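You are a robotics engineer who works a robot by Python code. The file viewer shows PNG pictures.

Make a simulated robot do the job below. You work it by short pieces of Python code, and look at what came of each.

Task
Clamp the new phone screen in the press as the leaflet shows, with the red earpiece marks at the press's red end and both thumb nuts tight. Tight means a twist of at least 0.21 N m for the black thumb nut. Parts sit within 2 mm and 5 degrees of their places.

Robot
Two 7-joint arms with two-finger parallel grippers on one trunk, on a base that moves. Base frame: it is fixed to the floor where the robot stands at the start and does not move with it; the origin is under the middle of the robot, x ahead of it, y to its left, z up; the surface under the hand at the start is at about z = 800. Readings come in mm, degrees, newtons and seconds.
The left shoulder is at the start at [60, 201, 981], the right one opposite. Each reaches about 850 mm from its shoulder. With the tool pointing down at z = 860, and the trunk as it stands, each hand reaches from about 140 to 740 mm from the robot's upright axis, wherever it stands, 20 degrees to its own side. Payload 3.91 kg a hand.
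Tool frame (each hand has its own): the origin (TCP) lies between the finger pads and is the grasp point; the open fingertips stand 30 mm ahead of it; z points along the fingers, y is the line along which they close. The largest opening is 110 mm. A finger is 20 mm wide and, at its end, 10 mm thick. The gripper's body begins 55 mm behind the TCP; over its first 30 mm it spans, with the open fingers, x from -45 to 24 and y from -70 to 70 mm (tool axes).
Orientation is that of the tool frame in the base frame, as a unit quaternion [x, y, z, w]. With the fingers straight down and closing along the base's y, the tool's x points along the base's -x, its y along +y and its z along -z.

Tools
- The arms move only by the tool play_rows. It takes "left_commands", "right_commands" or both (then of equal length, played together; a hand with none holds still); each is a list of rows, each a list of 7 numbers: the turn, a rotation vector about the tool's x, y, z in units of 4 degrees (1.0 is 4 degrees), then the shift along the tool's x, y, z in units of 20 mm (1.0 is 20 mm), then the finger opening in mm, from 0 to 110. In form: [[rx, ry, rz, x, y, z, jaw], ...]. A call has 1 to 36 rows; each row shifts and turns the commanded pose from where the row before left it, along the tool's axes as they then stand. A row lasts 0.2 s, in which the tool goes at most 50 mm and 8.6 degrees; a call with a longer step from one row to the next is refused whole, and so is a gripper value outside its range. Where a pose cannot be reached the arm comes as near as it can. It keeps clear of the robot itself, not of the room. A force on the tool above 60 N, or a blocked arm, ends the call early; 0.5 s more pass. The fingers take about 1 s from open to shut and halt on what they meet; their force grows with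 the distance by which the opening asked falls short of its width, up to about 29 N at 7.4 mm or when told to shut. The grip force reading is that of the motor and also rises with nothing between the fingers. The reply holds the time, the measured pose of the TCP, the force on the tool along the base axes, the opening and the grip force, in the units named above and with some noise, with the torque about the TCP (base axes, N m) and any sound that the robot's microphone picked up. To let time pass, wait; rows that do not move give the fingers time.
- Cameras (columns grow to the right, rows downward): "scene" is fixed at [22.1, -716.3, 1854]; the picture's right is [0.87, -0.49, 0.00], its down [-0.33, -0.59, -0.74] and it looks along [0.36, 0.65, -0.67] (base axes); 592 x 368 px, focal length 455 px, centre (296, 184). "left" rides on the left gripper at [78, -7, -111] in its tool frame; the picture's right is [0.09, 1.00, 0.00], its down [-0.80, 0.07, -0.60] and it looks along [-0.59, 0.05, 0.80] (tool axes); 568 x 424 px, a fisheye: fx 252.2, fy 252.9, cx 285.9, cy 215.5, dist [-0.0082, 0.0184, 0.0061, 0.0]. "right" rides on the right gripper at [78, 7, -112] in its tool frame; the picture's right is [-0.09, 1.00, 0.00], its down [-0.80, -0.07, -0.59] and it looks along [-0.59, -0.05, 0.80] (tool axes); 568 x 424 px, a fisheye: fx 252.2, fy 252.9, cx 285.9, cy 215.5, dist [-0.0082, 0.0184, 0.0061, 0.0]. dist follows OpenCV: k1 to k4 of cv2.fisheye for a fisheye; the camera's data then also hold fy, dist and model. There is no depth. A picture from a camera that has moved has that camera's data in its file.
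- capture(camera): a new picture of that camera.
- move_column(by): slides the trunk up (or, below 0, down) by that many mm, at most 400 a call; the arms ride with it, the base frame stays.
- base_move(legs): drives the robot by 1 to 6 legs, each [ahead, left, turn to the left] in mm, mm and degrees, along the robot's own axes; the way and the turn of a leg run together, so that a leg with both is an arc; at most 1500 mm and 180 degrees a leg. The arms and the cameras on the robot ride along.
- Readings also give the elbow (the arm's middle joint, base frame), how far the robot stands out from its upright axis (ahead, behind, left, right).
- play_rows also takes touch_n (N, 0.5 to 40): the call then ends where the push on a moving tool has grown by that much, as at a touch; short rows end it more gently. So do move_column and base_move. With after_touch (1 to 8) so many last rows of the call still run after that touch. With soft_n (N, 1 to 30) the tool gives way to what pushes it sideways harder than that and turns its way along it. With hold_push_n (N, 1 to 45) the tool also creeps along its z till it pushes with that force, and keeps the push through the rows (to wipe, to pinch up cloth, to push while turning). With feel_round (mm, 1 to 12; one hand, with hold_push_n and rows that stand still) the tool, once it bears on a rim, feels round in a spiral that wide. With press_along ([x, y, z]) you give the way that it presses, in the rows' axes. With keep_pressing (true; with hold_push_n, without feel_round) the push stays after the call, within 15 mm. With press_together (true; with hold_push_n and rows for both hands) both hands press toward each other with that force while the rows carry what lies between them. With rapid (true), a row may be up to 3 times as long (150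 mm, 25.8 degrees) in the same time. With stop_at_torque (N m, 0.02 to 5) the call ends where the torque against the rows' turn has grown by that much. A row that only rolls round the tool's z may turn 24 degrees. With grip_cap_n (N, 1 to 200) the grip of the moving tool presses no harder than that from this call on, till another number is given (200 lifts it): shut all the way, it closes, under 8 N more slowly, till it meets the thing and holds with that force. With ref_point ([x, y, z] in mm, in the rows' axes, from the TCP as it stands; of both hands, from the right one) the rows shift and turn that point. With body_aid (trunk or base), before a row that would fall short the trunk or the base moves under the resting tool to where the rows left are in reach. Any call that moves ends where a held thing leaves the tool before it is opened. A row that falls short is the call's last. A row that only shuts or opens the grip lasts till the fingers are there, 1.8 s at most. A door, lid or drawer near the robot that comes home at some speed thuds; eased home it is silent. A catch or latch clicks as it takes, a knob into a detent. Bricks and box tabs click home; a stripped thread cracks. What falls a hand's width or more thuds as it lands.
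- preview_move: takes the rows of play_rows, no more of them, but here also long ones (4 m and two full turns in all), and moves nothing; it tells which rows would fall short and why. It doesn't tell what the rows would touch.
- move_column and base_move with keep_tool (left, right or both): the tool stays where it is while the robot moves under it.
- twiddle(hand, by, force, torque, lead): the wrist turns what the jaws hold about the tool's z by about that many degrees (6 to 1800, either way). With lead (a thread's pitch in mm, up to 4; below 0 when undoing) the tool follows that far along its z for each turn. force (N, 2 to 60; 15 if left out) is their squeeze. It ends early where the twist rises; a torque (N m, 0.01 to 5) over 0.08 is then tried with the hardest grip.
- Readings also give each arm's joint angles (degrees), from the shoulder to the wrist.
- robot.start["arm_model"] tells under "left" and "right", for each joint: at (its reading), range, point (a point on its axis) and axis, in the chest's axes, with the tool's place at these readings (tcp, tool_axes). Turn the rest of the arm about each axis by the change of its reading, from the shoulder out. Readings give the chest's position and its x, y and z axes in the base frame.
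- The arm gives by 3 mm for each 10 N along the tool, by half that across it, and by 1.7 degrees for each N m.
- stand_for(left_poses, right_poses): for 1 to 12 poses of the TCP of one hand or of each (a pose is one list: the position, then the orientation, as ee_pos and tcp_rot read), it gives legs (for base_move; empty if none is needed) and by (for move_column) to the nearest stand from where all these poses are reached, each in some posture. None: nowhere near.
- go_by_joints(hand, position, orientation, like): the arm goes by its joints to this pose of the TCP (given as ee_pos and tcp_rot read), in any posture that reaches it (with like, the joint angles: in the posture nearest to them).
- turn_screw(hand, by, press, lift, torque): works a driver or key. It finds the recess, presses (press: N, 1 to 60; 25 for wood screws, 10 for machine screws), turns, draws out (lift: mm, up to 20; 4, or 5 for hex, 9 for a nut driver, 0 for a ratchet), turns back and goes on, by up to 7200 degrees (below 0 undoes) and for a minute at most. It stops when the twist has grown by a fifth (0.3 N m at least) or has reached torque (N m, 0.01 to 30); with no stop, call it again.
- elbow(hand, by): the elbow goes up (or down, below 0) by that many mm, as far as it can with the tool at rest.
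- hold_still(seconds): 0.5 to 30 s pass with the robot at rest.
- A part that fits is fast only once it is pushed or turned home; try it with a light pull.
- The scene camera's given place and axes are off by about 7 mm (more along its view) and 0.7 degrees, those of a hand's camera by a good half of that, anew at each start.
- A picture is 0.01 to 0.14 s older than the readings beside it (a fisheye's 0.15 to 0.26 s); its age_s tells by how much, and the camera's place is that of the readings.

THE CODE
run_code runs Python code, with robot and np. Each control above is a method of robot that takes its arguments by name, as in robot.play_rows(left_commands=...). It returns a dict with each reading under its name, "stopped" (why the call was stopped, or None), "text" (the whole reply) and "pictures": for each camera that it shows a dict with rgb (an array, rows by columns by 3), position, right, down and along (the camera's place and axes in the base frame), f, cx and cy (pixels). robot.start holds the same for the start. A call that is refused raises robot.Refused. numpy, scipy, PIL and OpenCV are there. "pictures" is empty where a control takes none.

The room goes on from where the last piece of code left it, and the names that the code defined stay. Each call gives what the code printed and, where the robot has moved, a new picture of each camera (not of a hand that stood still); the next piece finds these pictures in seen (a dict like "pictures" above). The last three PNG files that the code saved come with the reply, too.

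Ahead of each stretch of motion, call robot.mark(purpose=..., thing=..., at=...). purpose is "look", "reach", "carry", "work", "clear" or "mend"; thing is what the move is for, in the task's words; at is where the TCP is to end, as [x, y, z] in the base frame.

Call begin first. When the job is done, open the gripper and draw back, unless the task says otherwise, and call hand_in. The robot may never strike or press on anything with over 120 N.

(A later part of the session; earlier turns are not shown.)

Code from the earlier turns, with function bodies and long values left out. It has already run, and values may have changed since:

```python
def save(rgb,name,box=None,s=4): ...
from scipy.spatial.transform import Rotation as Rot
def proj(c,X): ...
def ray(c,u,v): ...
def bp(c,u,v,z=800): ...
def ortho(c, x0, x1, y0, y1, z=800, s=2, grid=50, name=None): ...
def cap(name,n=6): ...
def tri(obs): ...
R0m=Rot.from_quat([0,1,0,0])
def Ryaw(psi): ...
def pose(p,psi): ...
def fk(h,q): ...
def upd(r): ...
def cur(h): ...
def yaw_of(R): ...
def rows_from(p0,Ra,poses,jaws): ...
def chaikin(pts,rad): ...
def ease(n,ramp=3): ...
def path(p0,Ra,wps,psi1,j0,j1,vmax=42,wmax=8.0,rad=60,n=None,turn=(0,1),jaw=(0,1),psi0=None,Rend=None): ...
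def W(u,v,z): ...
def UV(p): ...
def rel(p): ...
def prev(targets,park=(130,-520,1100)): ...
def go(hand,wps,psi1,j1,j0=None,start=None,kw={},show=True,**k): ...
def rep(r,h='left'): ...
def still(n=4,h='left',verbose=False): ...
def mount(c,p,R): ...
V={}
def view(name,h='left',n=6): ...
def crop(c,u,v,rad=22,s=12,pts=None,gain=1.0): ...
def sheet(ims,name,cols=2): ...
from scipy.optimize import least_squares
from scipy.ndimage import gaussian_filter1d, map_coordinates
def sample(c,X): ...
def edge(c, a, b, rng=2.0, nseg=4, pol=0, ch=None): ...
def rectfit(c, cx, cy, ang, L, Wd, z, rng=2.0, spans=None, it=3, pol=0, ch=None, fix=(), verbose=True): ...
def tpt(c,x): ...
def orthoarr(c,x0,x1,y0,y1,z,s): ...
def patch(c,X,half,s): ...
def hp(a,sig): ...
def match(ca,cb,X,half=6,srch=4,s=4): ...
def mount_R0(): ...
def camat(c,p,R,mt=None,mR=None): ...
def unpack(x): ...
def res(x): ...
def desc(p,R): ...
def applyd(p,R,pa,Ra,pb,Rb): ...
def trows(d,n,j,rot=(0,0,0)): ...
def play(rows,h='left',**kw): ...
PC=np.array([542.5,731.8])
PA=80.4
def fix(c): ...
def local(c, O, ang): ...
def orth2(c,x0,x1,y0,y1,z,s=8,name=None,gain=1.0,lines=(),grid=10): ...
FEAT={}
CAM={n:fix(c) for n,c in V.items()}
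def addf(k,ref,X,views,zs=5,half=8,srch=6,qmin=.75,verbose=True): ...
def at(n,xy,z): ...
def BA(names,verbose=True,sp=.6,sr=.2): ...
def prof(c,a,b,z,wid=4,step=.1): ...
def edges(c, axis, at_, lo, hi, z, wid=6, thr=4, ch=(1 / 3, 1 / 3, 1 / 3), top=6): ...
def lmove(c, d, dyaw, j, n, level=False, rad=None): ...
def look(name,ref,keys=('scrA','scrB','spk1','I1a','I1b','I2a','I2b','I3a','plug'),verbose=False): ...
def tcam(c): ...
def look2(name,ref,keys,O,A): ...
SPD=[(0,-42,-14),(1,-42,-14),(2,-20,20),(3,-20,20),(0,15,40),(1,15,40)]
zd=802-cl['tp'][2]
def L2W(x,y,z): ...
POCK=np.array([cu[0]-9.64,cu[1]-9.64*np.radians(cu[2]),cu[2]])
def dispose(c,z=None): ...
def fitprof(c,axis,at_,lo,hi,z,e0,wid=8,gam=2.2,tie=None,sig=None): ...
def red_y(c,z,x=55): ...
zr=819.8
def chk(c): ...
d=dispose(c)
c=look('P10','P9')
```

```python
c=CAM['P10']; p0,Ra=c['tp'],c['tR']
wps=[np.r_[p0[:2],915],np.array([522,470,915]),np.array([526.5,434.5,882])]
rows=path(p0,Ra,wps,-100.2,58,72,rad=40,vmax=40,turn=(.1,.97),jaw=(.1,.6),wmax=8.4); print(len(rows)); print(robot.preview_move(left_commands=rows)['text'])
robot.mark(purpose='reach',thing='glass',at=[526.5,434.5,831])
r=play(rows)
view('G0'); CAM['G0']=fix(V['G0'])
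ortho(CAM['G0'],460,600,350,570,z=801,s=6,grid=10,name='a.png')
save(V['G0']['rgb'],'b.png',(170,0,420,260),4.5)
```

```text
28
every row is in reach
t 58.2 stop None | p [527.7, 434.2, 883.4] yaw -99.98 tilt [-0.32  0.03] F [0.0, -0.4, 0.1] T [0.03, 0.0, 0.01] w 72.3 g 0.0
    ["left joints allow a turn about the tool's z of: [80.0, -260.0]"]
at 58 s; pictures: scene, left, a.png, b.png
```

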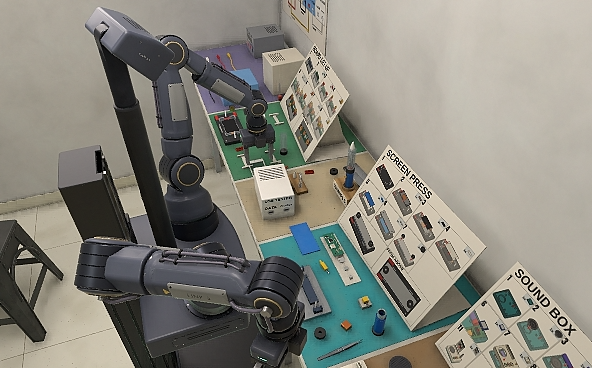

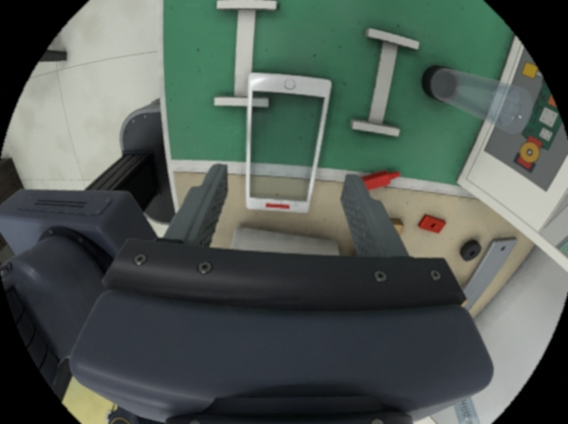

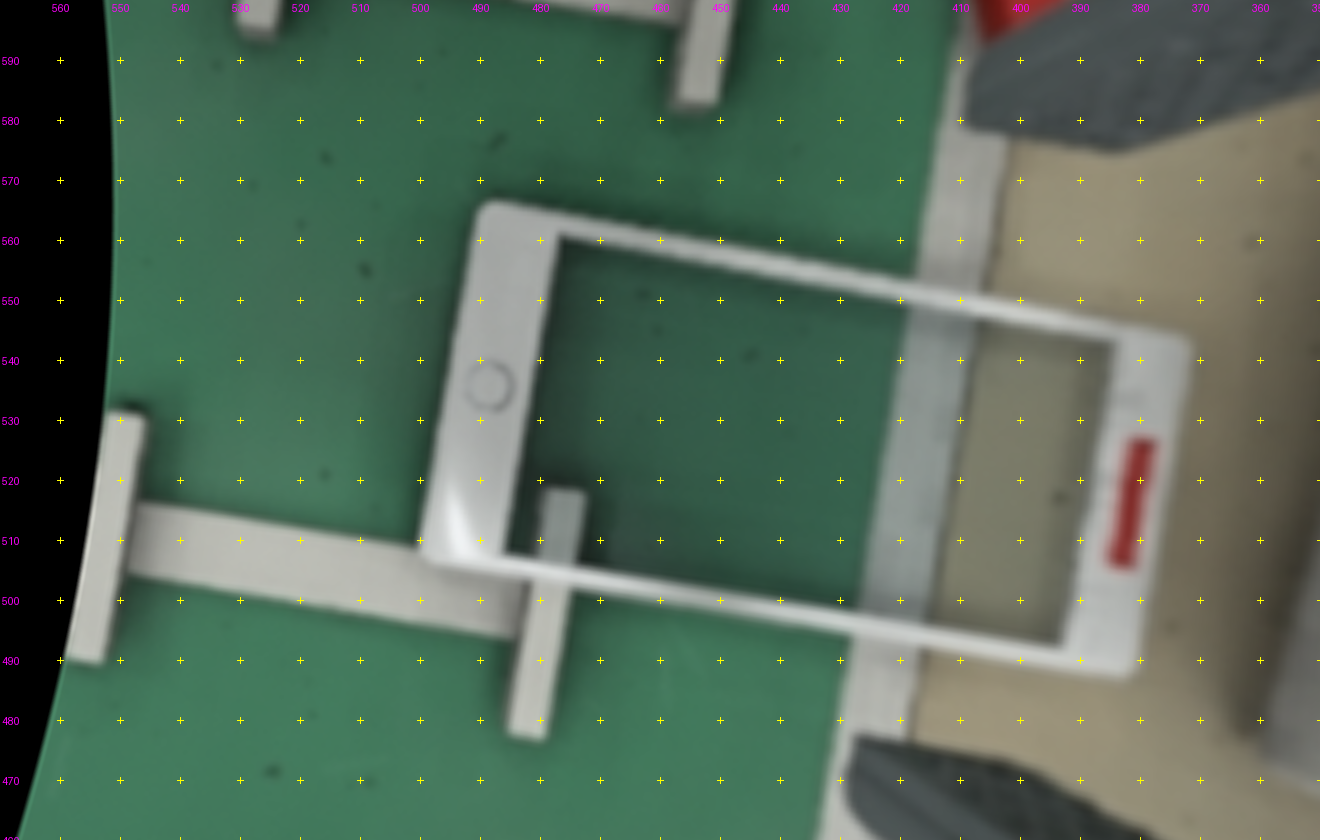

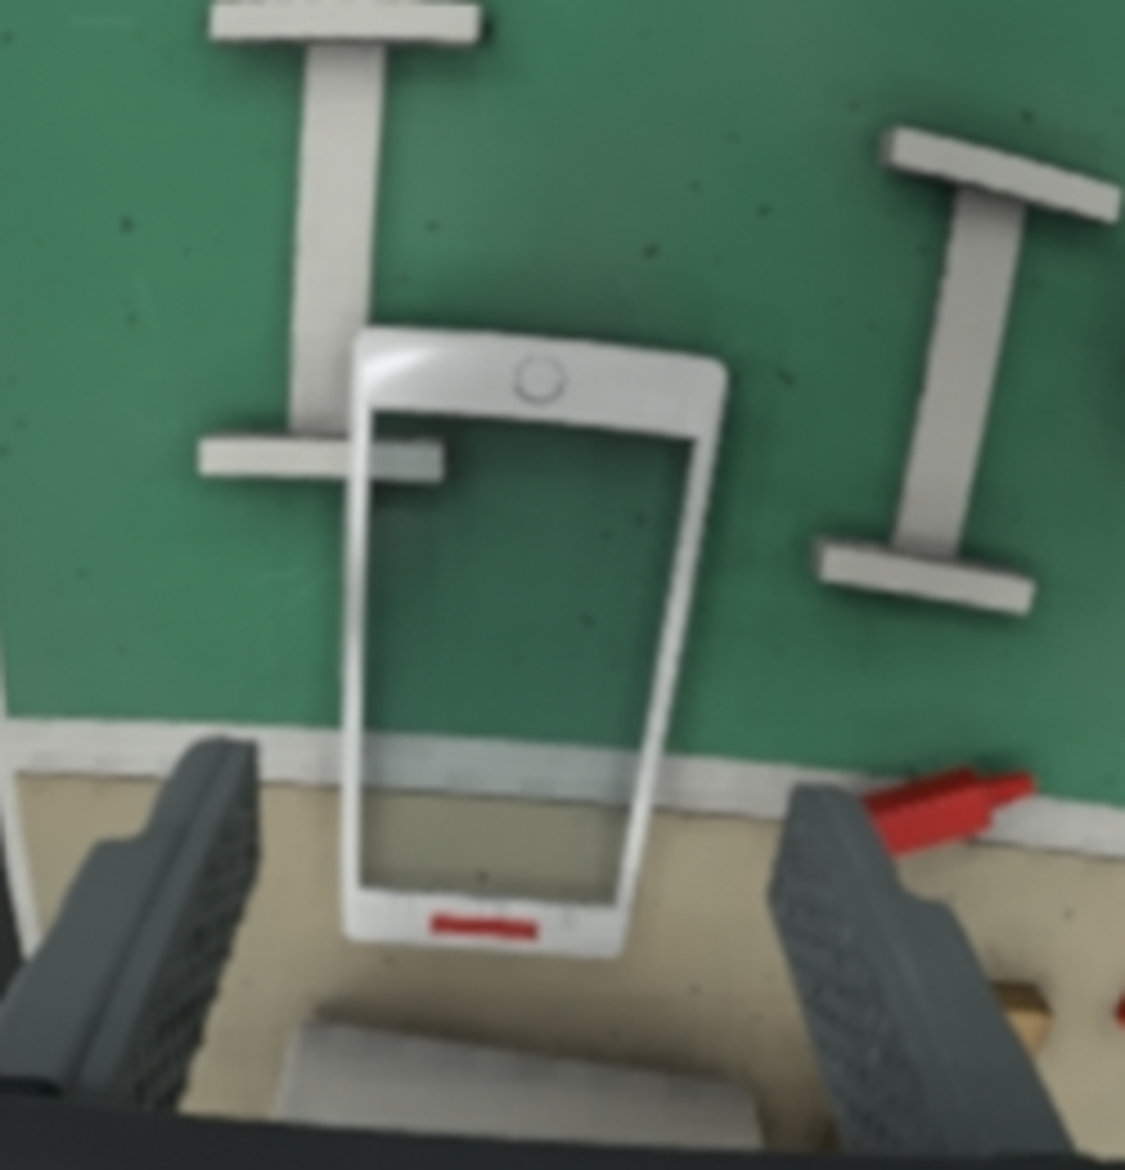

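```python
addf('g1','G0',(555,509,800),['L1','L0'],zs=.3,half=5,qmin=.6)
addf('g2','G0',(576.3,487,800),['L1','L0'],zs=.3,half=5,qmin=.6)
addf('g3','G0',(471.5,524.5,800),['L1','L0'],zs=.3,half=5,qmin=.6)
addf('g4','G0',(573.5,515.7,800),['L1','L0'],zs=.3,half=4,qmin=.6)
addf('grc2','G0',(428,436,800),['L1','L0'],zs=.3,half=8,qmin=.6)
def at1(n,xy,z0,z): return bp(CAM[n],*proj(CAM[n],np.array([xy[0],xy[1],z0])),z)
addf('Ia','G0',at1('G0',(479,482),801,808),['L1','L0'],half=7)
addf('Ib','G0',at1('G0',(491,556),801,808),['L1','L0'],half=7)
addf('Ic','G0',at1('G0',(585,453.5),801,808),['L1','L0'],half=7)
addf('Id','G0',at1('G0',(597,527),801,808),['L1','L0'],half=7)
addf('glassm','L1',FEAT['glassm']['X'],['G0'],half=14)
addf('redc','L1',at('L1',(683,342),808),['G0'],half=18,qmin=.6)
addf('glassA','G0',at1('G0',(561,477),801,809),['L1','L0'],half=9)
addf('glassB','G0',at1('G0',(508,494),801,809),['L1','L0'],half=9)
addf('glassC','G0',at1('G0',(543,380),801,801.5),['L1','L0'],half=9)
addf('glassD','G0',at1('G0',(492,388),801,801.5),['L1','L0'],half=9)
VN=['L0','L1','L2','L3','L4','L5','P0','P1','P3','P4','D0','D2','G0']
BA(VN,verbose=False)
for k in ('g1','g2','g3','Ia','Ib','Ic','Id','glassm','glassA','glassB','glassC','glassD'):
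    if k in FEAT: print(k,FEAT[k]['X'],{n:float(np.linalg.norm(proj(CAM[n],FEAT[k]['X'])-uv).round(1)) for n,uv in FEAT[k]['obs'].items()})
print(desc(CAM['G0']['tp'],CAM['G0']['tR']))
```

```text
g1 ['L1 [1.3 0.2] q0.73', 'L0 [ 1.6 -0.9] q0.55']
g2 ['L1 [0.8 0.4] q0.69', 'L0 None q0.00']
g3 ['L1 [ 1.6 -0.3] q0.85', 'L0 [ 1.7 -0.6] q0.70']
g4 ['L1 [1.  0.4] q0.67', 'L0 [ 1.1 -0.3] q0.54']
grc2 ['L1 [-0.2  1. ] q0.81', 'L0 [ 0.2 -0.2] q0.58']
Ia ['L1 [0.9 0.2] q0.92', 'L0 [ 0.2 -0.5] q0.84']
Ib ['L1 [ 1.3 -0.1] q0.65', 'L0 [ 1.4 -0.4] q0.55']
Ic ['L1 [ 1.2 -0. ] q0.93', 'L0 [-1.1 -1.1] q0.84']
Id ['L1 [0.5 0.2] q0.88', 'L0 [ 0.4 -0.6] q0.74']
glassm ['G0 [-1.7 -0.6] q0.94']
redc ['G0 [-2.3  0.3] q0.68']
glassA ['L1 [ 1.  -0.5] q0.88', 'L0 [ 1.2 -1.1] q0.63']
glassB ['L1 [1.3 0.5] q0.86', 'L0 [1.4 0.5] q0.65']
glassC ['L1 [1.4 0.7] q0.92', 'L0 [ 1.2 -0.3] q0.80']
glassD ['L1 [1.9 0.5] q0.94', 'L0 [ 1.6 -0.4] q0.83']
cost 66.9 502 mount [-1.77 -0.    1.94 -0.17  0.09 -0.16  1.11  0.96]
g1 [555.643 508.724 799.985] {'G0': 0.1, 'L1': 0.1}
g2 [576.85  486.759 800.002] {'G0': 0.1, 'L1': 0.1}
g3 [472.399 524.089 800.129] {'G0': 0.2, 'L1': 0.2, 'L0': 0.2}
Ia [481.265 482.593 806.637] {'G0': 0.1, 'L1': 0.1, 'L0': 0.0}
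Ic [584.6   454.152 804.091] {'G0': 0.2, 'L1': 0.3, 'L0': 0.3}
Id [595.014 526.072 808.527] {'G0': 0.1, 'L1': 0.2}
glassm [515.936 381.301 801.261] {'L1': 0.1, 'L0': 0.1, 'G0': 0.1}
glassA [560.086 478.52  811.525] {'G0': 0.1, 'L1': 0.3}
glassB [509.495 494.296 807.125] {'G0': 0.1, 'L1': 0.1}
glassC [543.626 380.053 801.182] {'G0': 0.0, 'L1': 0.1, 'L0': 0.1}
glassD [492.938 388.233 801.601] {'G0': 0.1, 'L1': 0.2, 'L0': 0.2}
[528.26 433.88 883.17 -99.91  -0.38   0.02]
at 58 s; pictures: none, as the robot has not moved
```

```python
def edge3(c,a,b,nrm,rng=1.5,nseg=4,pol=1):
    a=np.array(a,float);b=np.array(b,float);d=b-a;L=np.linalg.norm(d);d/=L
    t=np.arange(-rng-1,rng+1.001,0.05); m=max(3,int(L/nseg/0.7)); s=(np.arange(nseg*m)+.5)/(nseg*m)*L
    I=sample(c,a+s[:,None,None]*d+t[None,:,None]*nrm).reshape(nseg,m,len(t),3).mean(1)
    g=pol*gaussian_filter1d(I,5,axis=1,order=1).sum(-1); g[:,np.abs(t)>rng]=-1e9
    k=g.argmax(1); sm=s.reshape(nseg,m).mean(1)
    return proj(c,a+sm[:,None]*d+t[k][:,None]*nrm)
def gR(x): return Rot.from_euler('ZYX',x[3:6],degrees=True)
def gedges(x):
    # x: cx,cy,cz,yaw,pitch,roll,L,W,xa,xb,wi ; local +x toward the red mark
    L,Wd,xa,xb,wi=x[6:11]
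    return [('y',Wd/2,-50,50,-1),('y',-Wd/2,-30,50,1),('x',L/2,-22,22,-1),('x',-L/2,-22,15,1),('y',wi/2,-30,40,1),('y',-wi/2,-30,40,-1),('x',xb,-22,22,1),('x',xa,-22,10,-1)]
def glassfit(x,cams,free=None,it=3,skip=(),prior=None):
    x=np.array(x,float)
    for i in range(it):
        obs=[]; R=gR(x)
        for ci,c in enumerate(cams):
            for ei,(ax,v,f,t,pol) in enumerate(gedges(x)):
                if ei in skip: continue
                if ax=='y' and ei==0: f=-30
                a,b,n=([f,v,0],[t,v,0],[0,1,0]) if ax=='y' else ([v,f,0],[v,t,0],[1,0,0])
                for uv in edge3(c,x[:3]+R.apply(a),x[:3]+R.apply(b),R.apply(n),rng=1.8 if i==0 else 1.2,nseg=6 if ax=='y' else 3,pol=pol): obs.append((ci,ei,ray(c,*uv),pol))
        x0=x.copy()
        def res(y):
            xx=y[:11]; R=gR(xx); E=gedges(xx); o=[]; nz=R.apply([0,0,1])
            for ci,ei,w,pol in obs:
                c=cams[ci]; tt=(xx[:3]-c['position'])@nz/(w@nz); q=R.inv().apply(c['position']+tt*w-xx[:3])
                o.append(((q[1] if E[ei][0]=='y' else q[0])-E[ei][1]+pol*y[11+ci]*tt/250)/(tt/250*.15))
            pr=[(xx[k]-x0[k])*(.01 if (free is None or k in free) else 1000) for k in range(11)]
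            return np.r_[o,pr,y[11:]/.5,prior(xx) if prior else []]
        s=least_squares(res,np.r_[x,np.zeros(len(cams))],loss='soft_l1'); x=s.x[:11]
    print(x.round(2),'bleed',s.x[11:].round(2),'cost %.1f/%d'%(s.cost,len(obs))); return x
g0=[526.8,436.5,805.5,-100.2,4,0,122,57.5,-47.5,48.5,51.5]
xg=glassfit(g0,[CAM['G0']],free=[0,1,3,4,5,6,7,8,9,10])
xg=glassfit(xg,[CAM['G0'],CAM['L1']])
xg2=glassfit(xg,[CAM['G0'],CAM['L1'],CAM['L0']])
for x in (xg,xg2): print([ (x[:3]+gR(x).apply([a,b,0])).round(1) for a in(-61,61) for b in (-29,29)])
```

```text
[ 526.5   435.7   805.5  -100.22    4.73   -0.22  123.03   58.62  -47.61   47.94   51.31] bleed [-0.2] cost 5.3/36
[ 526.54  435.86  805.93 -100.19    4.76   -0.23  122.86   58.54  -47.49   47.84   51.1 ] bleed [-0.24  0.1 ] cost 12.6/72
[ 526.53  435.76  805.54 -100.19    4.57   -0.01  122.96   58.86  -47.42   47.86   51.01] bleed [-0.33  0.05  0.28] cost 36.5/108
[array([508.8, 500.8, 811.1]), array([565.8, 490.6, 810.9]), array([487.2, 381.2, 801. ]), array([544.3, 370.9, 800.7])]
[array([508.7, 500.7, 810.4]), array([565.8, 490.5, 810.4]), array([487.2, 381. , 800.7]), array([544.3, 370.8, 800.7])]
at 58 s; pictures: none, as the robot has not moved
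```

```python
xg[2]=806.1; xg[4]=4.7; xg[5]=-0.1
Rg=gR(xg); Rt=Rg*R0m      # tool: -x toward the red mark
def gtarget(above): return xg[:3]+Rg.apply([0,0,30.6-1.1-1.3+above])
def goto(c,p1,R1,n,j,lead=1.5):
    f=ease(n,2); g=np.clip(f*lead,0,1); w=(c['tR'].inv()*R1).as_rotvec(); d=np.array(p1)-c['tp']
    poses=[(c['tp']+np.array([d[0]*g[i],d[1]*g[i],d[2]*f[i]]),c['tR']*Rot.from_rotvec(w*g[i])) for i in range(n)]
    return rows_from(c['tp'],c['tR'],poses,[j]*n)
print(gtarget(2.5),desc(gtarget(0),Rt))
r=play(goto(CAM['G0'],gtarget(2.5),Rt,6,66))
GK=('g1','g2','g3','Ia','Ic','Id','glassm','glassC','glassD')
for k,X in {'g5':(551,462.5,800),'g6':(541,444.5,800),'g7':(521.3,515.7,800)}.items(): FEAT[k]=dict(X=bp(CAM['G0'],*proj(fix(V['G0']) if False else CAM['G0'],np.array(X,float)),800),z0=800,zs=.3,obs={'G0':proj(CAM['G0'],np.array(X,float))})
look('G1','G0',GK+('g5','g6','g7'),verbose=True); c=CAM['G1']
print('tool in glass frame',Rg.inv().apply(c['tp']-gtarget(0)),np.degrees((Rt.inv()*c['tR']).as_rotvec()))
xt=glassfit([0,0,-31,0,0,0]+list(xg[6:]),[tcam(V['G1'])],free=[0,1,2,3,4,5],skip=(2,))
save(V['G1']['rgb'],'a.png',(190,50,400,260),5)
```

```text
[526.149 433.376 836.697] [ 526.18  433.58  834.21 -100.19    0.1     4.7 ]
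t 60.0 stop None | p [526.6, 435.3, 836.1] yaw -100.48 tilt [0.5  4.59] F [0.5, 0.5, 0.5] T [0.02, 0.03, 0.01] w 67.3 g 0.0
    ["left joints allow a turn about the tool's z of: [100.0, -340.0]"]
g1 ['G1 [0.9 1.8] q0.95']
g2 ['G1 [1.  1.7] q0.90']
g3 ['G1 [1. 2.] q0.98']
Ia ['G1 [1. 2.] q0.99']
Ic ['G1 [1.2 1.8] q0.97']
Id ['G1 [0.7 1.5] q0.97']
glassm ['G1 [0.7 2.1] q0.97']
glassC ['G1 [0.6 2.1] q0.97']
glassD ['G1 [0.7 2.2] q0.95']
g5 ['G1 [1.3 1.8] q0.99']
g6 ['G1 [0.8 1.9] q0.90']
g7 ['G1 [0.8 2. ] q0.96']
G1 12 pts cost 9.8 corr [-0.9  -0.9  -0.05 -0.07 -0.01  0.14]
local pose [-296.95  -33.31  836.27  179.27    0.48    4.53]
tool in glass frame [ 0.017 -0.33   2.071] [ 0.372 -0.174  0.159]
[ -0.19   0.51 -30.34   0.19   0.5    0.04 122.86  58.54 -47.49  47.84  51.1 ] bleed [-0.39] cost 8.0/33
at 60 s; pictures: scene, left, a.png
```

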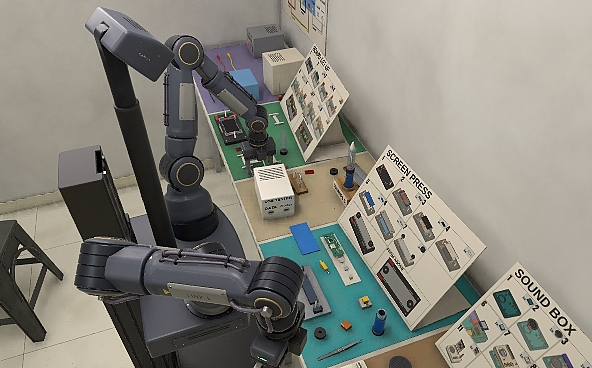

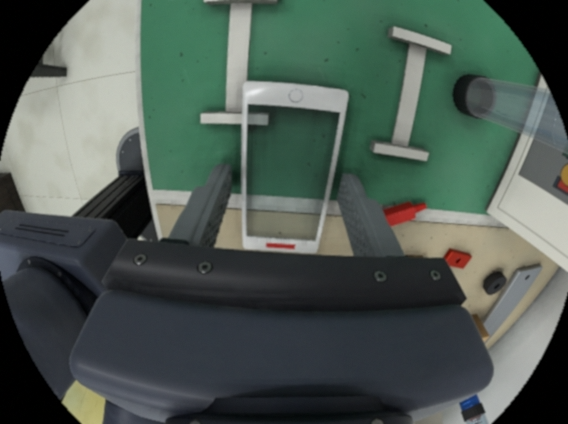

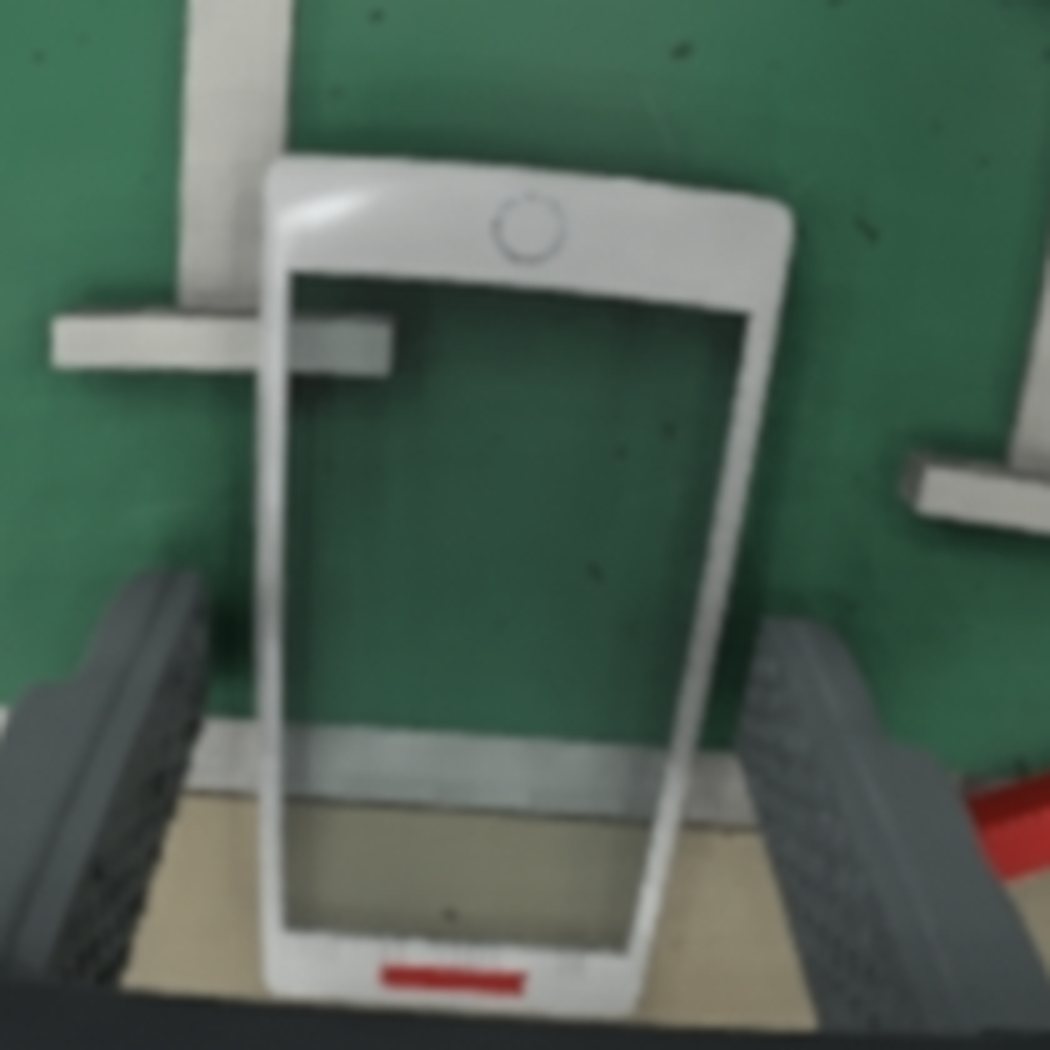

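```python
r=play(trows((0,0.4,2.2),2,66))
GK2=GK+('g5','g6','g7')
look('G2','G1',GK2); c=CAM['G2']
print('tool in glass frame',Rg.inv().apply(c['tp']-gtarget(0)),np.degrees((Rt.inv()*c['tR']).as_rotvec()))
xt=glassfit([0,0,-28.5,0,0,0]+list(xg[6:]),[tcam(V['G2'])],free=[0,1,2,3,4,5],skip=(2,))
```

```text
t 61.3 stop None | p [526.8, 433.8, 834.5] yaw -100.48 tilt [0.66 4.58] F [-0.4, 0.6, -0.2] T [0.02, -0.01, 0.02] w 66.2 g 0.0
    ["left joints allow a turn about the tool's z of: [100.0, -340.0]"]
G2 12 pts cost 21.2 corr [-0.35 -0.85 -0.5  -0.09 -0.06  0.1 ]
local pose [-297.31  -34.07  834.61  179.23    0.59    4.5 ]
tool in glass frame [0.499 0.432 0.453] [ 0.476 -0.195  0.202]
[ -0.68  -0.32 -28.57   0.21   0.51   0.38 122.86  58.54 -47.49  47.84  51.1 ] bleed [-0.38] cost 10.2/33
at 61 s; pictures: scene
```

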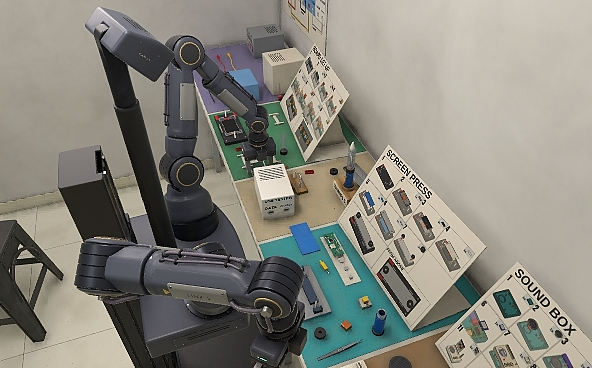

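```python
r=play(trows((0,0,0),1,46),grip_cap_n=13)
look('G3','G2',GK2[:6]+GK2[9:])
xt=glassfit([-.7,0,-28.5,0,0,0]+list(xg[6:]),[tcam(V['G3'])],free=[0,1,2,3,4,5],skip=(2,))
save(V['G3']['rgb'],'a.png',(190,50,400,260),5)
```

```text
t 62.2 stop None | p [526.6, 433.6, 834.1] yaw -100.39 tilt [0.67 4.74] F [0.0, -0.3, -0.1] T [-0.05, -0.02, -0.02] w 57.3 g 10.9
    ["left joints allow a turn about the tool's z of: [100.0, -340.0]"]
G3 9 pts cost 10.8 corr [-0.52 -0.34 -0.04 -0.02 -0.05  0.07]
local pose [-296.94  -33.75  834.58  179.28    0.62    4.72]
[ -0.2   -0.15 -28.02  -0.07   0.5    0.6  122.86  58.54 -47.49  47.84  51.1 ] bleed [-0.41] cost 22.5/33
at 62 s; pictures: scene, left, a.png
```

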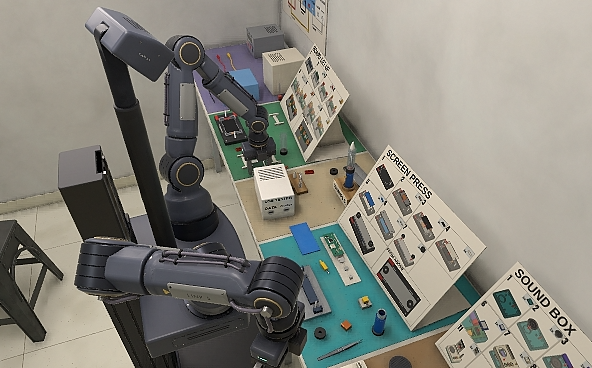

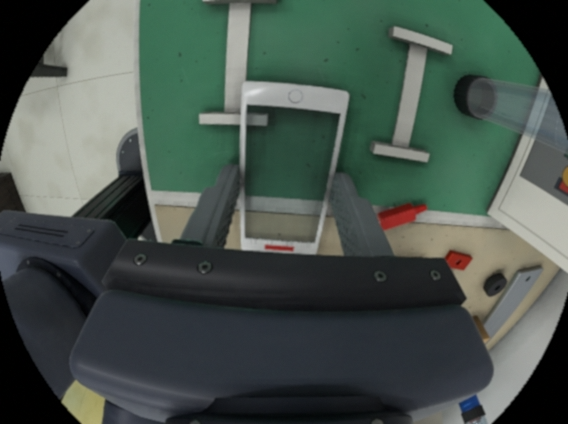

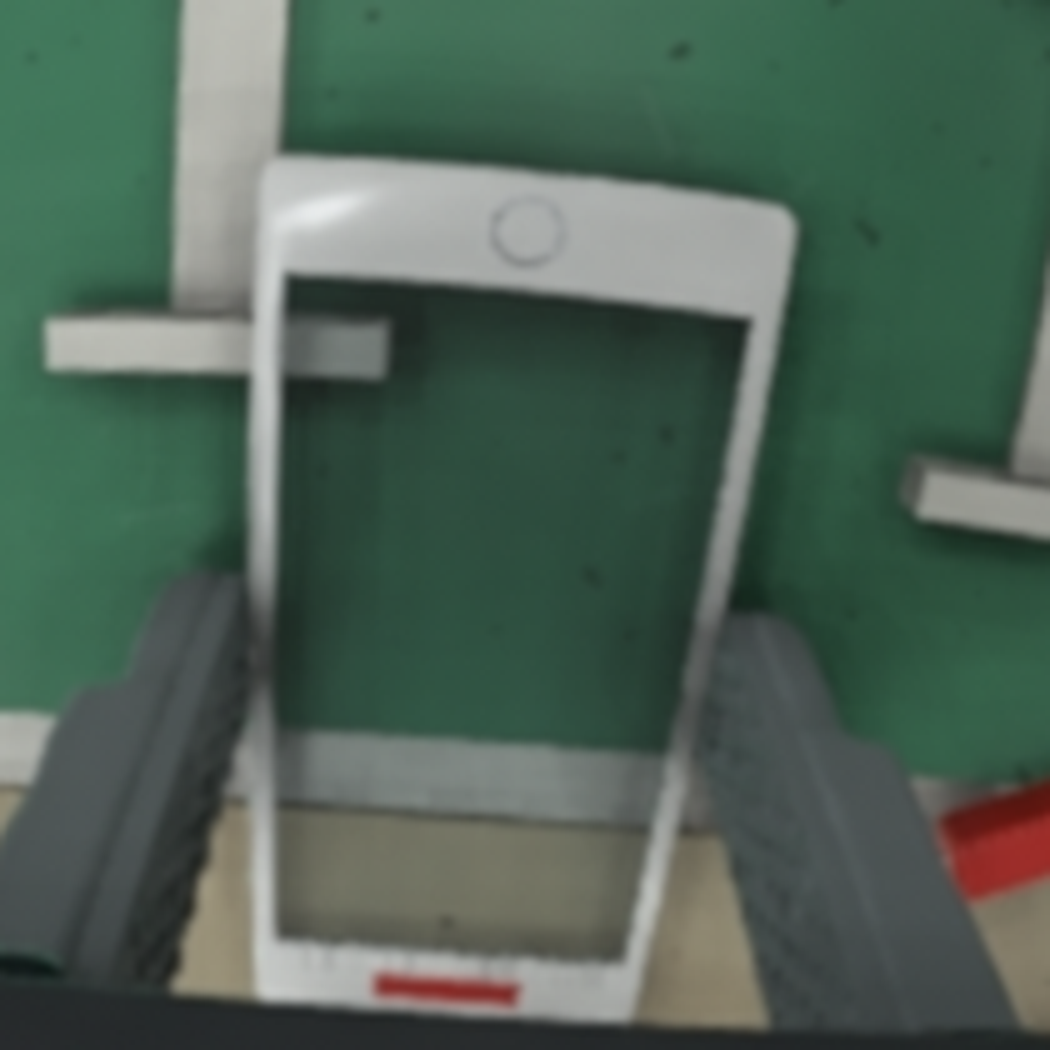

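```python
c=CAM['G3']; p0,Ra=c['tp'],c['tR']
wps=[np.array([526,432,915]),L2W(-20,0,915),L2W(0,-.6,861)]
rows=path(p0,Ra,wps,PA-.1,46,46,rad=42,vmax=30,turn=(.07,.87),wmax=8.3); print(len(rows)); print(robot.preview_move(left_commands=rows)['text'])
robot.mark(purpose='carry',thing='glass',at=[542.5,731.8,850])
r=play(rows)
c=look('P11','P1')
xt=glassfit(xt,[tcam(V['P11'])],free=[0,1,2,3,4,5],skip=(2,))
orth2(c,-105,70,-55,55,823.5,s=7,name='a.png',gain=1.2)
```

```text
30
every row is in reach
t 68.7 stop None | p [543.4, 732.2, 860.7] yaw 80.18 tilt [ 0.16 -0.01] F [0.6, -0.6, 0.0] T [0.0, 0.01, 0.01] w 57.3 g 10.9
    ["left joints allow a turn about the tool's z of: [220.0, -180.0]"]
P11 9 pts cost 5.8 corr [-1.22  0.1  -0.09  0.07  0.02 -0.08]
local pose [  0.46   0.78 860.16  -0.29   0.13  -0.08]
[  0.     0.21 -28.98  -0.12  -0.06   0.31 122.86  58.54 -47.49  47.84  51.1 ] bleed [-0.11] cost 52.4/33
at 69 s; pictures: scene, left, a.png
```

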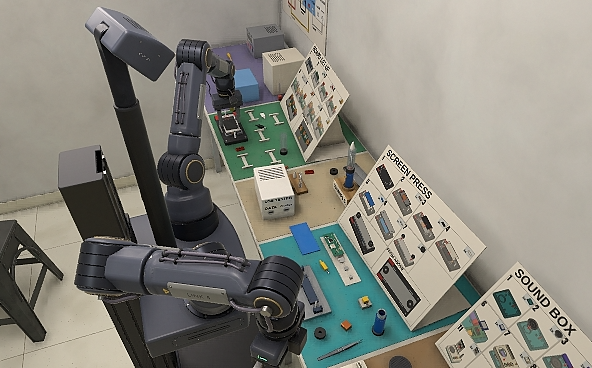

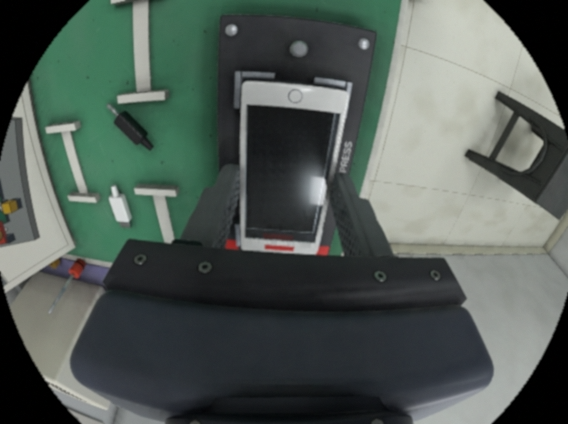

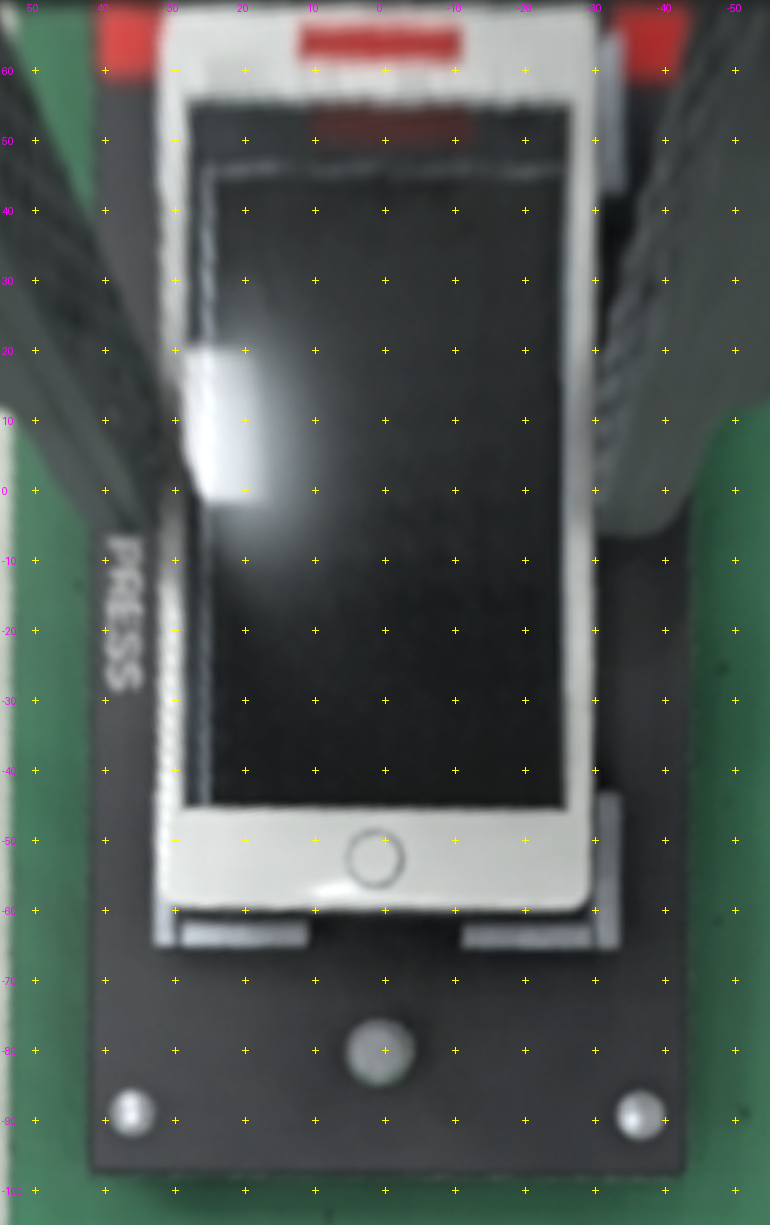

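```python
c4=local(CAM['P4'],PC,PA)
for z in (823,823.5): print('far legs',edges(c4,0,20,56,70,z,10,thr=10),edges(c4,0,-20,56,70,z,10,thr=10),'side ends',edges(c4,0,31.5,38,48,z,1.5,thr=10),edges(c4,0,31.5,-48,-38,z,1.5,thr=10))
def guides(c):
    print('guides y',edges(c,1,-52,-36,-29,823.5,6,thr=10),edges(c,1,-63.7,28,36,823.5,2,thr=10),'gap',edges(c,1,-63.7,-16,16,823.5,1.5,thr=15),'x',edges(c,0,20,-68,-61,823.5,8,thr=10),edges(c,0,-20,-68,-61,823.5,8,thr=10))
def glasspose(c):
    z=c['tp'][2]-28.3; o=[]
    for x in (-35,-20,30,40): 
        a=edges(c,1,x,-28,-22,z,8,top=1,thr=10);b=edges(c,1,x,23,28.5,z,8,top=1,thr=10); o.append((x,a,b))
    print(o)
    print('end',edges(c,0,0,-64,-58,z,8,top=1),edges(c,0,18,-64,-58,z,8,top=2),edges(c,0,-18,-64,-58,z,8,top=2),'win',edges(c,0,18,-50,-43,z,8,top=1),edges(c,0,-18,-50,-43,z,8,top=1),edges(c,0,0,44,53,z,20,top=1))
    return rectfit(c,c['tp'][0],c['tp'][1],yaw_of(c['tR']),95.3,51.1,z,rng=1.2,pol=1,spans=[(0,-42,-15),(1,-42,-15),(0,24,42),(1,24,42),(2,-20,20),(3,-20,20)])
guides(c); gp=glasspose(c)
```

```text
far legs [(60.9, 39), (65.5, -45)] [(60.7, 30), (65.6, -32)] side ends [(43.05, 56)] [(-43.05, -59)]
far legs [(60.55, 39), (65.15, -45)] [(60.3, 30), (65.2, -32)] side ends [(42.75, 55)] [(-43.15, -59)]
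guides y [(-33.6, 39), (-30.65, -17), (-29.45, 62)] [(28.85, -58), (30.25, 55), (33.0, -66)] gap [(-11.05, -53), (10.95, 56)] x [(-65.25, 71), (-62.1, -55)] [(-65.55, 61), (-62.25, -42)]
[(-35, [(-24.55, -64)], [(26.8, 75)]), (-20, [(-24.35, -72)], [(26.85, 68)]), (30, [(-24.9, -51)], [(26.35, 60)]), (40, [(-25.25, -53)], [(26.2, 67)])]
end [(-60.85, 94)] [(-62.9, -56), (-60.8, 96)] [(-63.05, -44), (-61.0, 99)] win [(-47.15, -101)] [(-47.4, -86)] [(48.0, 42)]
rect [ 0.29  0.93 -0.5  95.16 51.27] rms 0.11
at 69 s; pictures: none, as the robot has not moved
```

```python
r=play(lmove(c,(-.5,-1.25,-5.8),.35,46,3))
c=look('P12','P11'); guides(c); gp=glasspose(c)
```

```text
t 69.8 stop None | p [544.5, 731.6, 854.7] yaw 80.76 tilt [ 0.16 -0.01] F [-0.4, -0.5, -0.4] T [-0.01, -0.02, 0.01] w 57.3 g 10.7
    ["left joints allow a turn about the tool's z of: [220.0, -180.0]"]
P12 9 pts cost 3.4 corr [-0.72  0.5  -0.54  0.08  0.04 -0.12]
local pose [  0.    -0.53 853.71   0.23   0.11  -0.08]
guides y [(-33.55, 47), (-29.8, 41)] [(28.9, -65), (30.2, 65), (32.95, -62)] gap [(-11.2, -59), (11.05, 79)] x [(-65.3, 85), (-62.35, -69), (-61.35, 63)] [(-65.5, 66), (-62.4, -55), (-61.35, 58)]
[(-35, [(-26.5, -57)], [(24.85, 72)]), (-20, [(-26.45, -57)], [(25.1, 53)]), (30, [(-26.25, -40)], [(24.15, 52)]), (40, [(-26.1, -45)], [(24.5, 49)])]
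end [(-61.35, 93)] [(-62.55, -69), (-61.25, 94)] [(-62.6, -55), (-61.15, 91)] win [(-46.35, -69)] [(-47.7, -72)] [(47.6, 47)]
rect [-0.03 -0.88 -0.23 95.3  50.85] rms 0.37
at 70 s; pictures: scene, left
```

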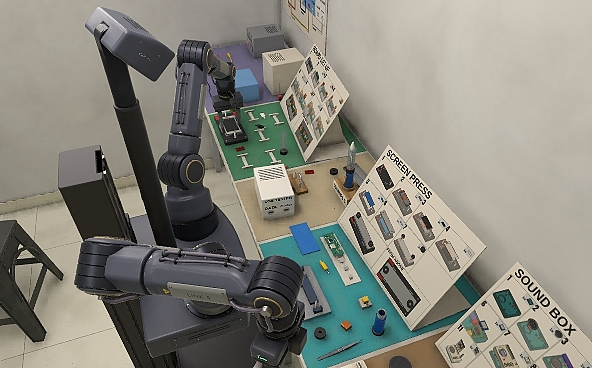

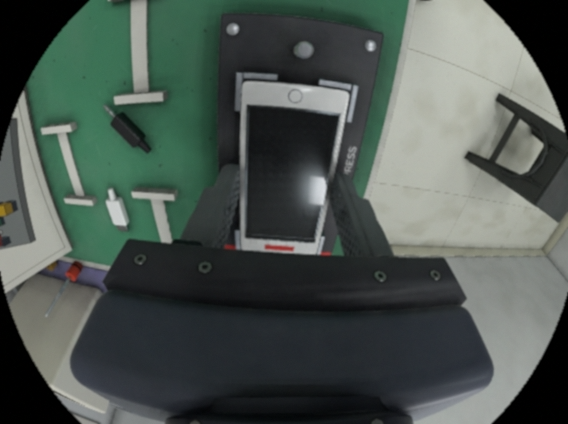

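```python
r=play(trows((0,0,7),7,46),touch_n=3)
c=look('P13','P12'); guides(c); gp=glasspose(c)
save(V['P13']['rgb'],'a.png',(215,60,375,260),6)
```

```text
t 71.6 stop stopped in row 7 (left hand): the force on the tool changed by as much as was asked; the commanded pose now lies on the row's line, as far along as the tool got | p [544.3, 731.5, 850.1] yaw 80.51 tilt [0.09 0.07] F [-0.7, -0.1, 1.7] T [-0.03, 0.04, -0.08] w 57.3 g 10.9
    ["left joints allow a turn about the tool's z of: [220.0, -180.0]", "stopped in row 7 (left hand): the force on the tool changed by as much as was asked; the commanded pose now lies on the row's line, as far along as the tool got"]
P13 9 pts cost 8.8 corr [-1.89 -0.03 -0.8   0.11  0.07 -0.05]
local pose [ -0.16  -0.56 849.99   0.06   0.    -0.02]
guides y [(-33.6, 65), (-30.55, -35), (-29.4, 48)] [(28.85, -60), (30.2, 62), (32.95, -68)] gap [(-11.1, -73), (10.95, 97)] x [(-65.2, 86), (-62.4, -47), (-61.35, 59)] [(-65.5, 72), (-62.55, -32), (-61.4, 56)]
[(-35, [(-26.25, -56)], [(25.3, 84)]), (-20, [(-26.0, -62)], [(25.45, 63)]), (30, [(-25.8, -64)], [(25.1, 55)]), (40, [(-25.85, -56)], [(24.95, 64)])]
end [(-61.4, 99)] [(-62.25, -47), (-61.05, 65)] [(-62.35, -31), (-61.05, 63)] win [(-45.45, -76)] [(-47.95, -62)] [(46.9, 48)]
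rect [-0.54 -0.36  0.03 94.88 51.21] rms 0.13
at 72 s; pictures: scene, left, a.png
```

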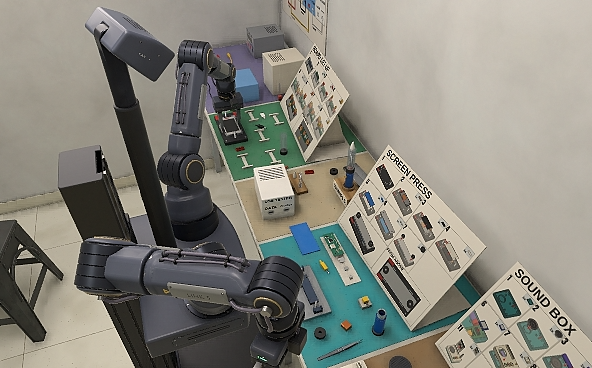

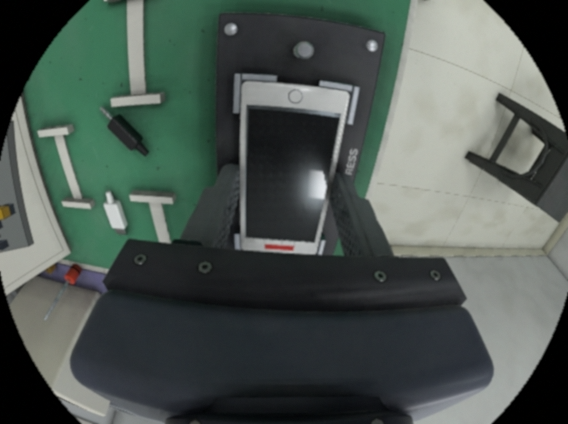

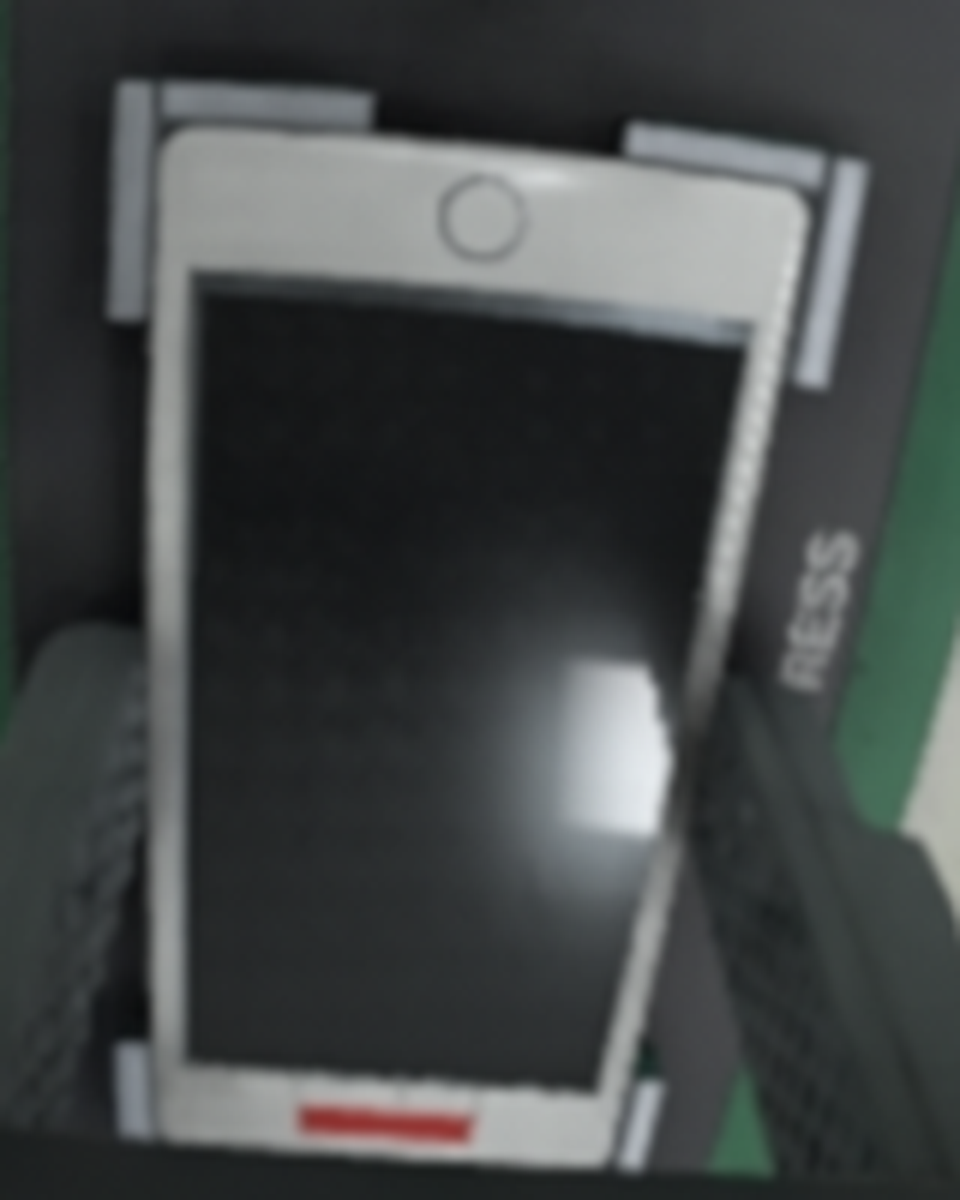

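```python
robot.mark(purpose='clear',thing='glass',at=[542.5,731.8,895])
rows=trows((0,0,0),1,68)+[[0,0,0,0,0,-d/20,68] for d in (4,11,16,10,4)]
r=play(rows)
c=look('P14','P4')
cc=CAM['P14']; xs=glassfit(list(L2W(0,-.4,821))+[PA,0,0]+list(xg[6:]),[cc],free=[0,1,2,3,4,5],skip=(0,1,2,3))
print(Rot.from_euler('z',-PA,degrees=True).apply(xs[:3]-np.r_[PC,0]))
orth2(c,-105,110,-55,55,821,s=6,name='a.png',gain=1.2)
```

```text
t 73.7 stop None | p [544.1, 731.5, 895.4] yaw 80.51 tilt [0. 0.] F [-0.8, 1.2, -0.2] T [-0.03, -0.02, 0.02] w 68.1 g 0.0
    ["left joints allow a turn about the tool's z of: [220.0, -180.0]"]
P14 9 pts cost 2.4 corr [-0.57  0.06 -1.07  0.06  0.11 -0.05]
local pose [ -0.51  -1.03 894.93   0.05  -0.12  -0.04]
[543.11 731.7  825.57  79.7    3.56  -0.2  122.86  58.54 -47.49  47.84  51.1 ] bleed [1.12] cost 9.7/18
[  0.004  -0.621 825.57 ]
at 74 s; pictures: scene, left, a.png
```

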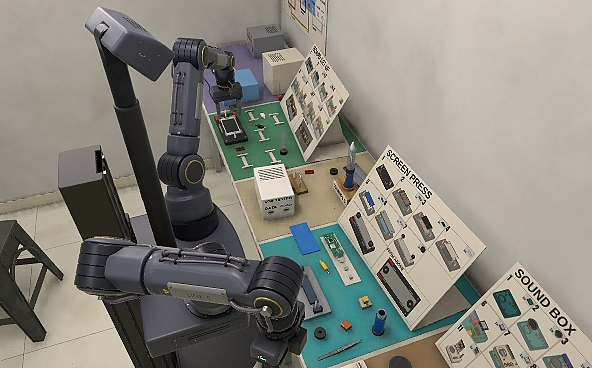

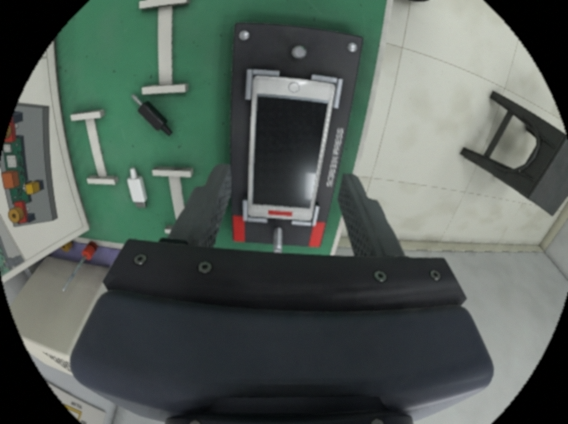

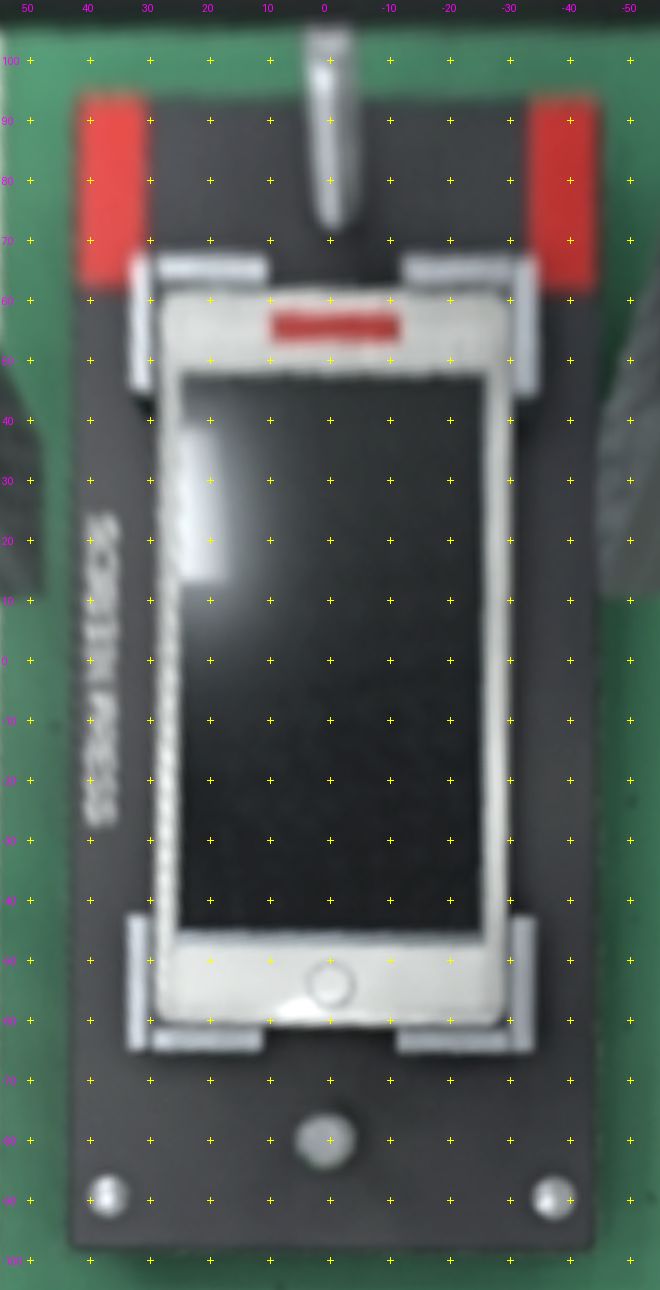

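```python
print([ (x,edges(c,1,x,-33,-27,821,10,top=1),edges(c,1,x,26.5,32,821,10,top=1)) for x in (-35,-15,35)],edges(c,0,0,-64,-58,821,10,top=1),edges(c,0,0,59,66,821,10,top=1))
c=CAM['P14']; p0,Ra=c['tp'],c['tR']
wps=[np.array([540,700,965]),np.array([509,95,965]),np.array([507.5,83.5,865])]
rows=path(p0,Ra,wps,80.1,68,70,rad=55,vmax=44); print(len(rows)); print(robot.preview_move(left_commands=rows)['text'])
robot.mark(purpose='reach',thing='blue pad',at=[507.5,83.5,831])
r=play(rows)
view('B0'); CAM['B0']=fix(V['B0'])
ortho(CAM['B0'],440,600,-40,190,z=802,s=6,grid=10,name='a.png')
```

```text
[(-35, [(-29.45, 77)], [(29.0, -73)]), (-15, [(-29.45, 69)], [(28.8, -63)]), (35, [(-30.2, 57)], [(28.45, -46)])] [(-60.9, 86)] [(61.7, -43)]
20
every row is in reach
t 79.0 stop None | p [512.1, 84.4, 866.4] yaw 80.18 tilt [ 0.48 -0.04] F [-0.3, -0.5, 0.1] T [-0.01, -0.01, 0.02] w 69.5 g 0.0
    ["left joints allow a turn about the tool's z of: [350.0, -90.0]"]
at 79 s; pictures: scene, left, a.png
```

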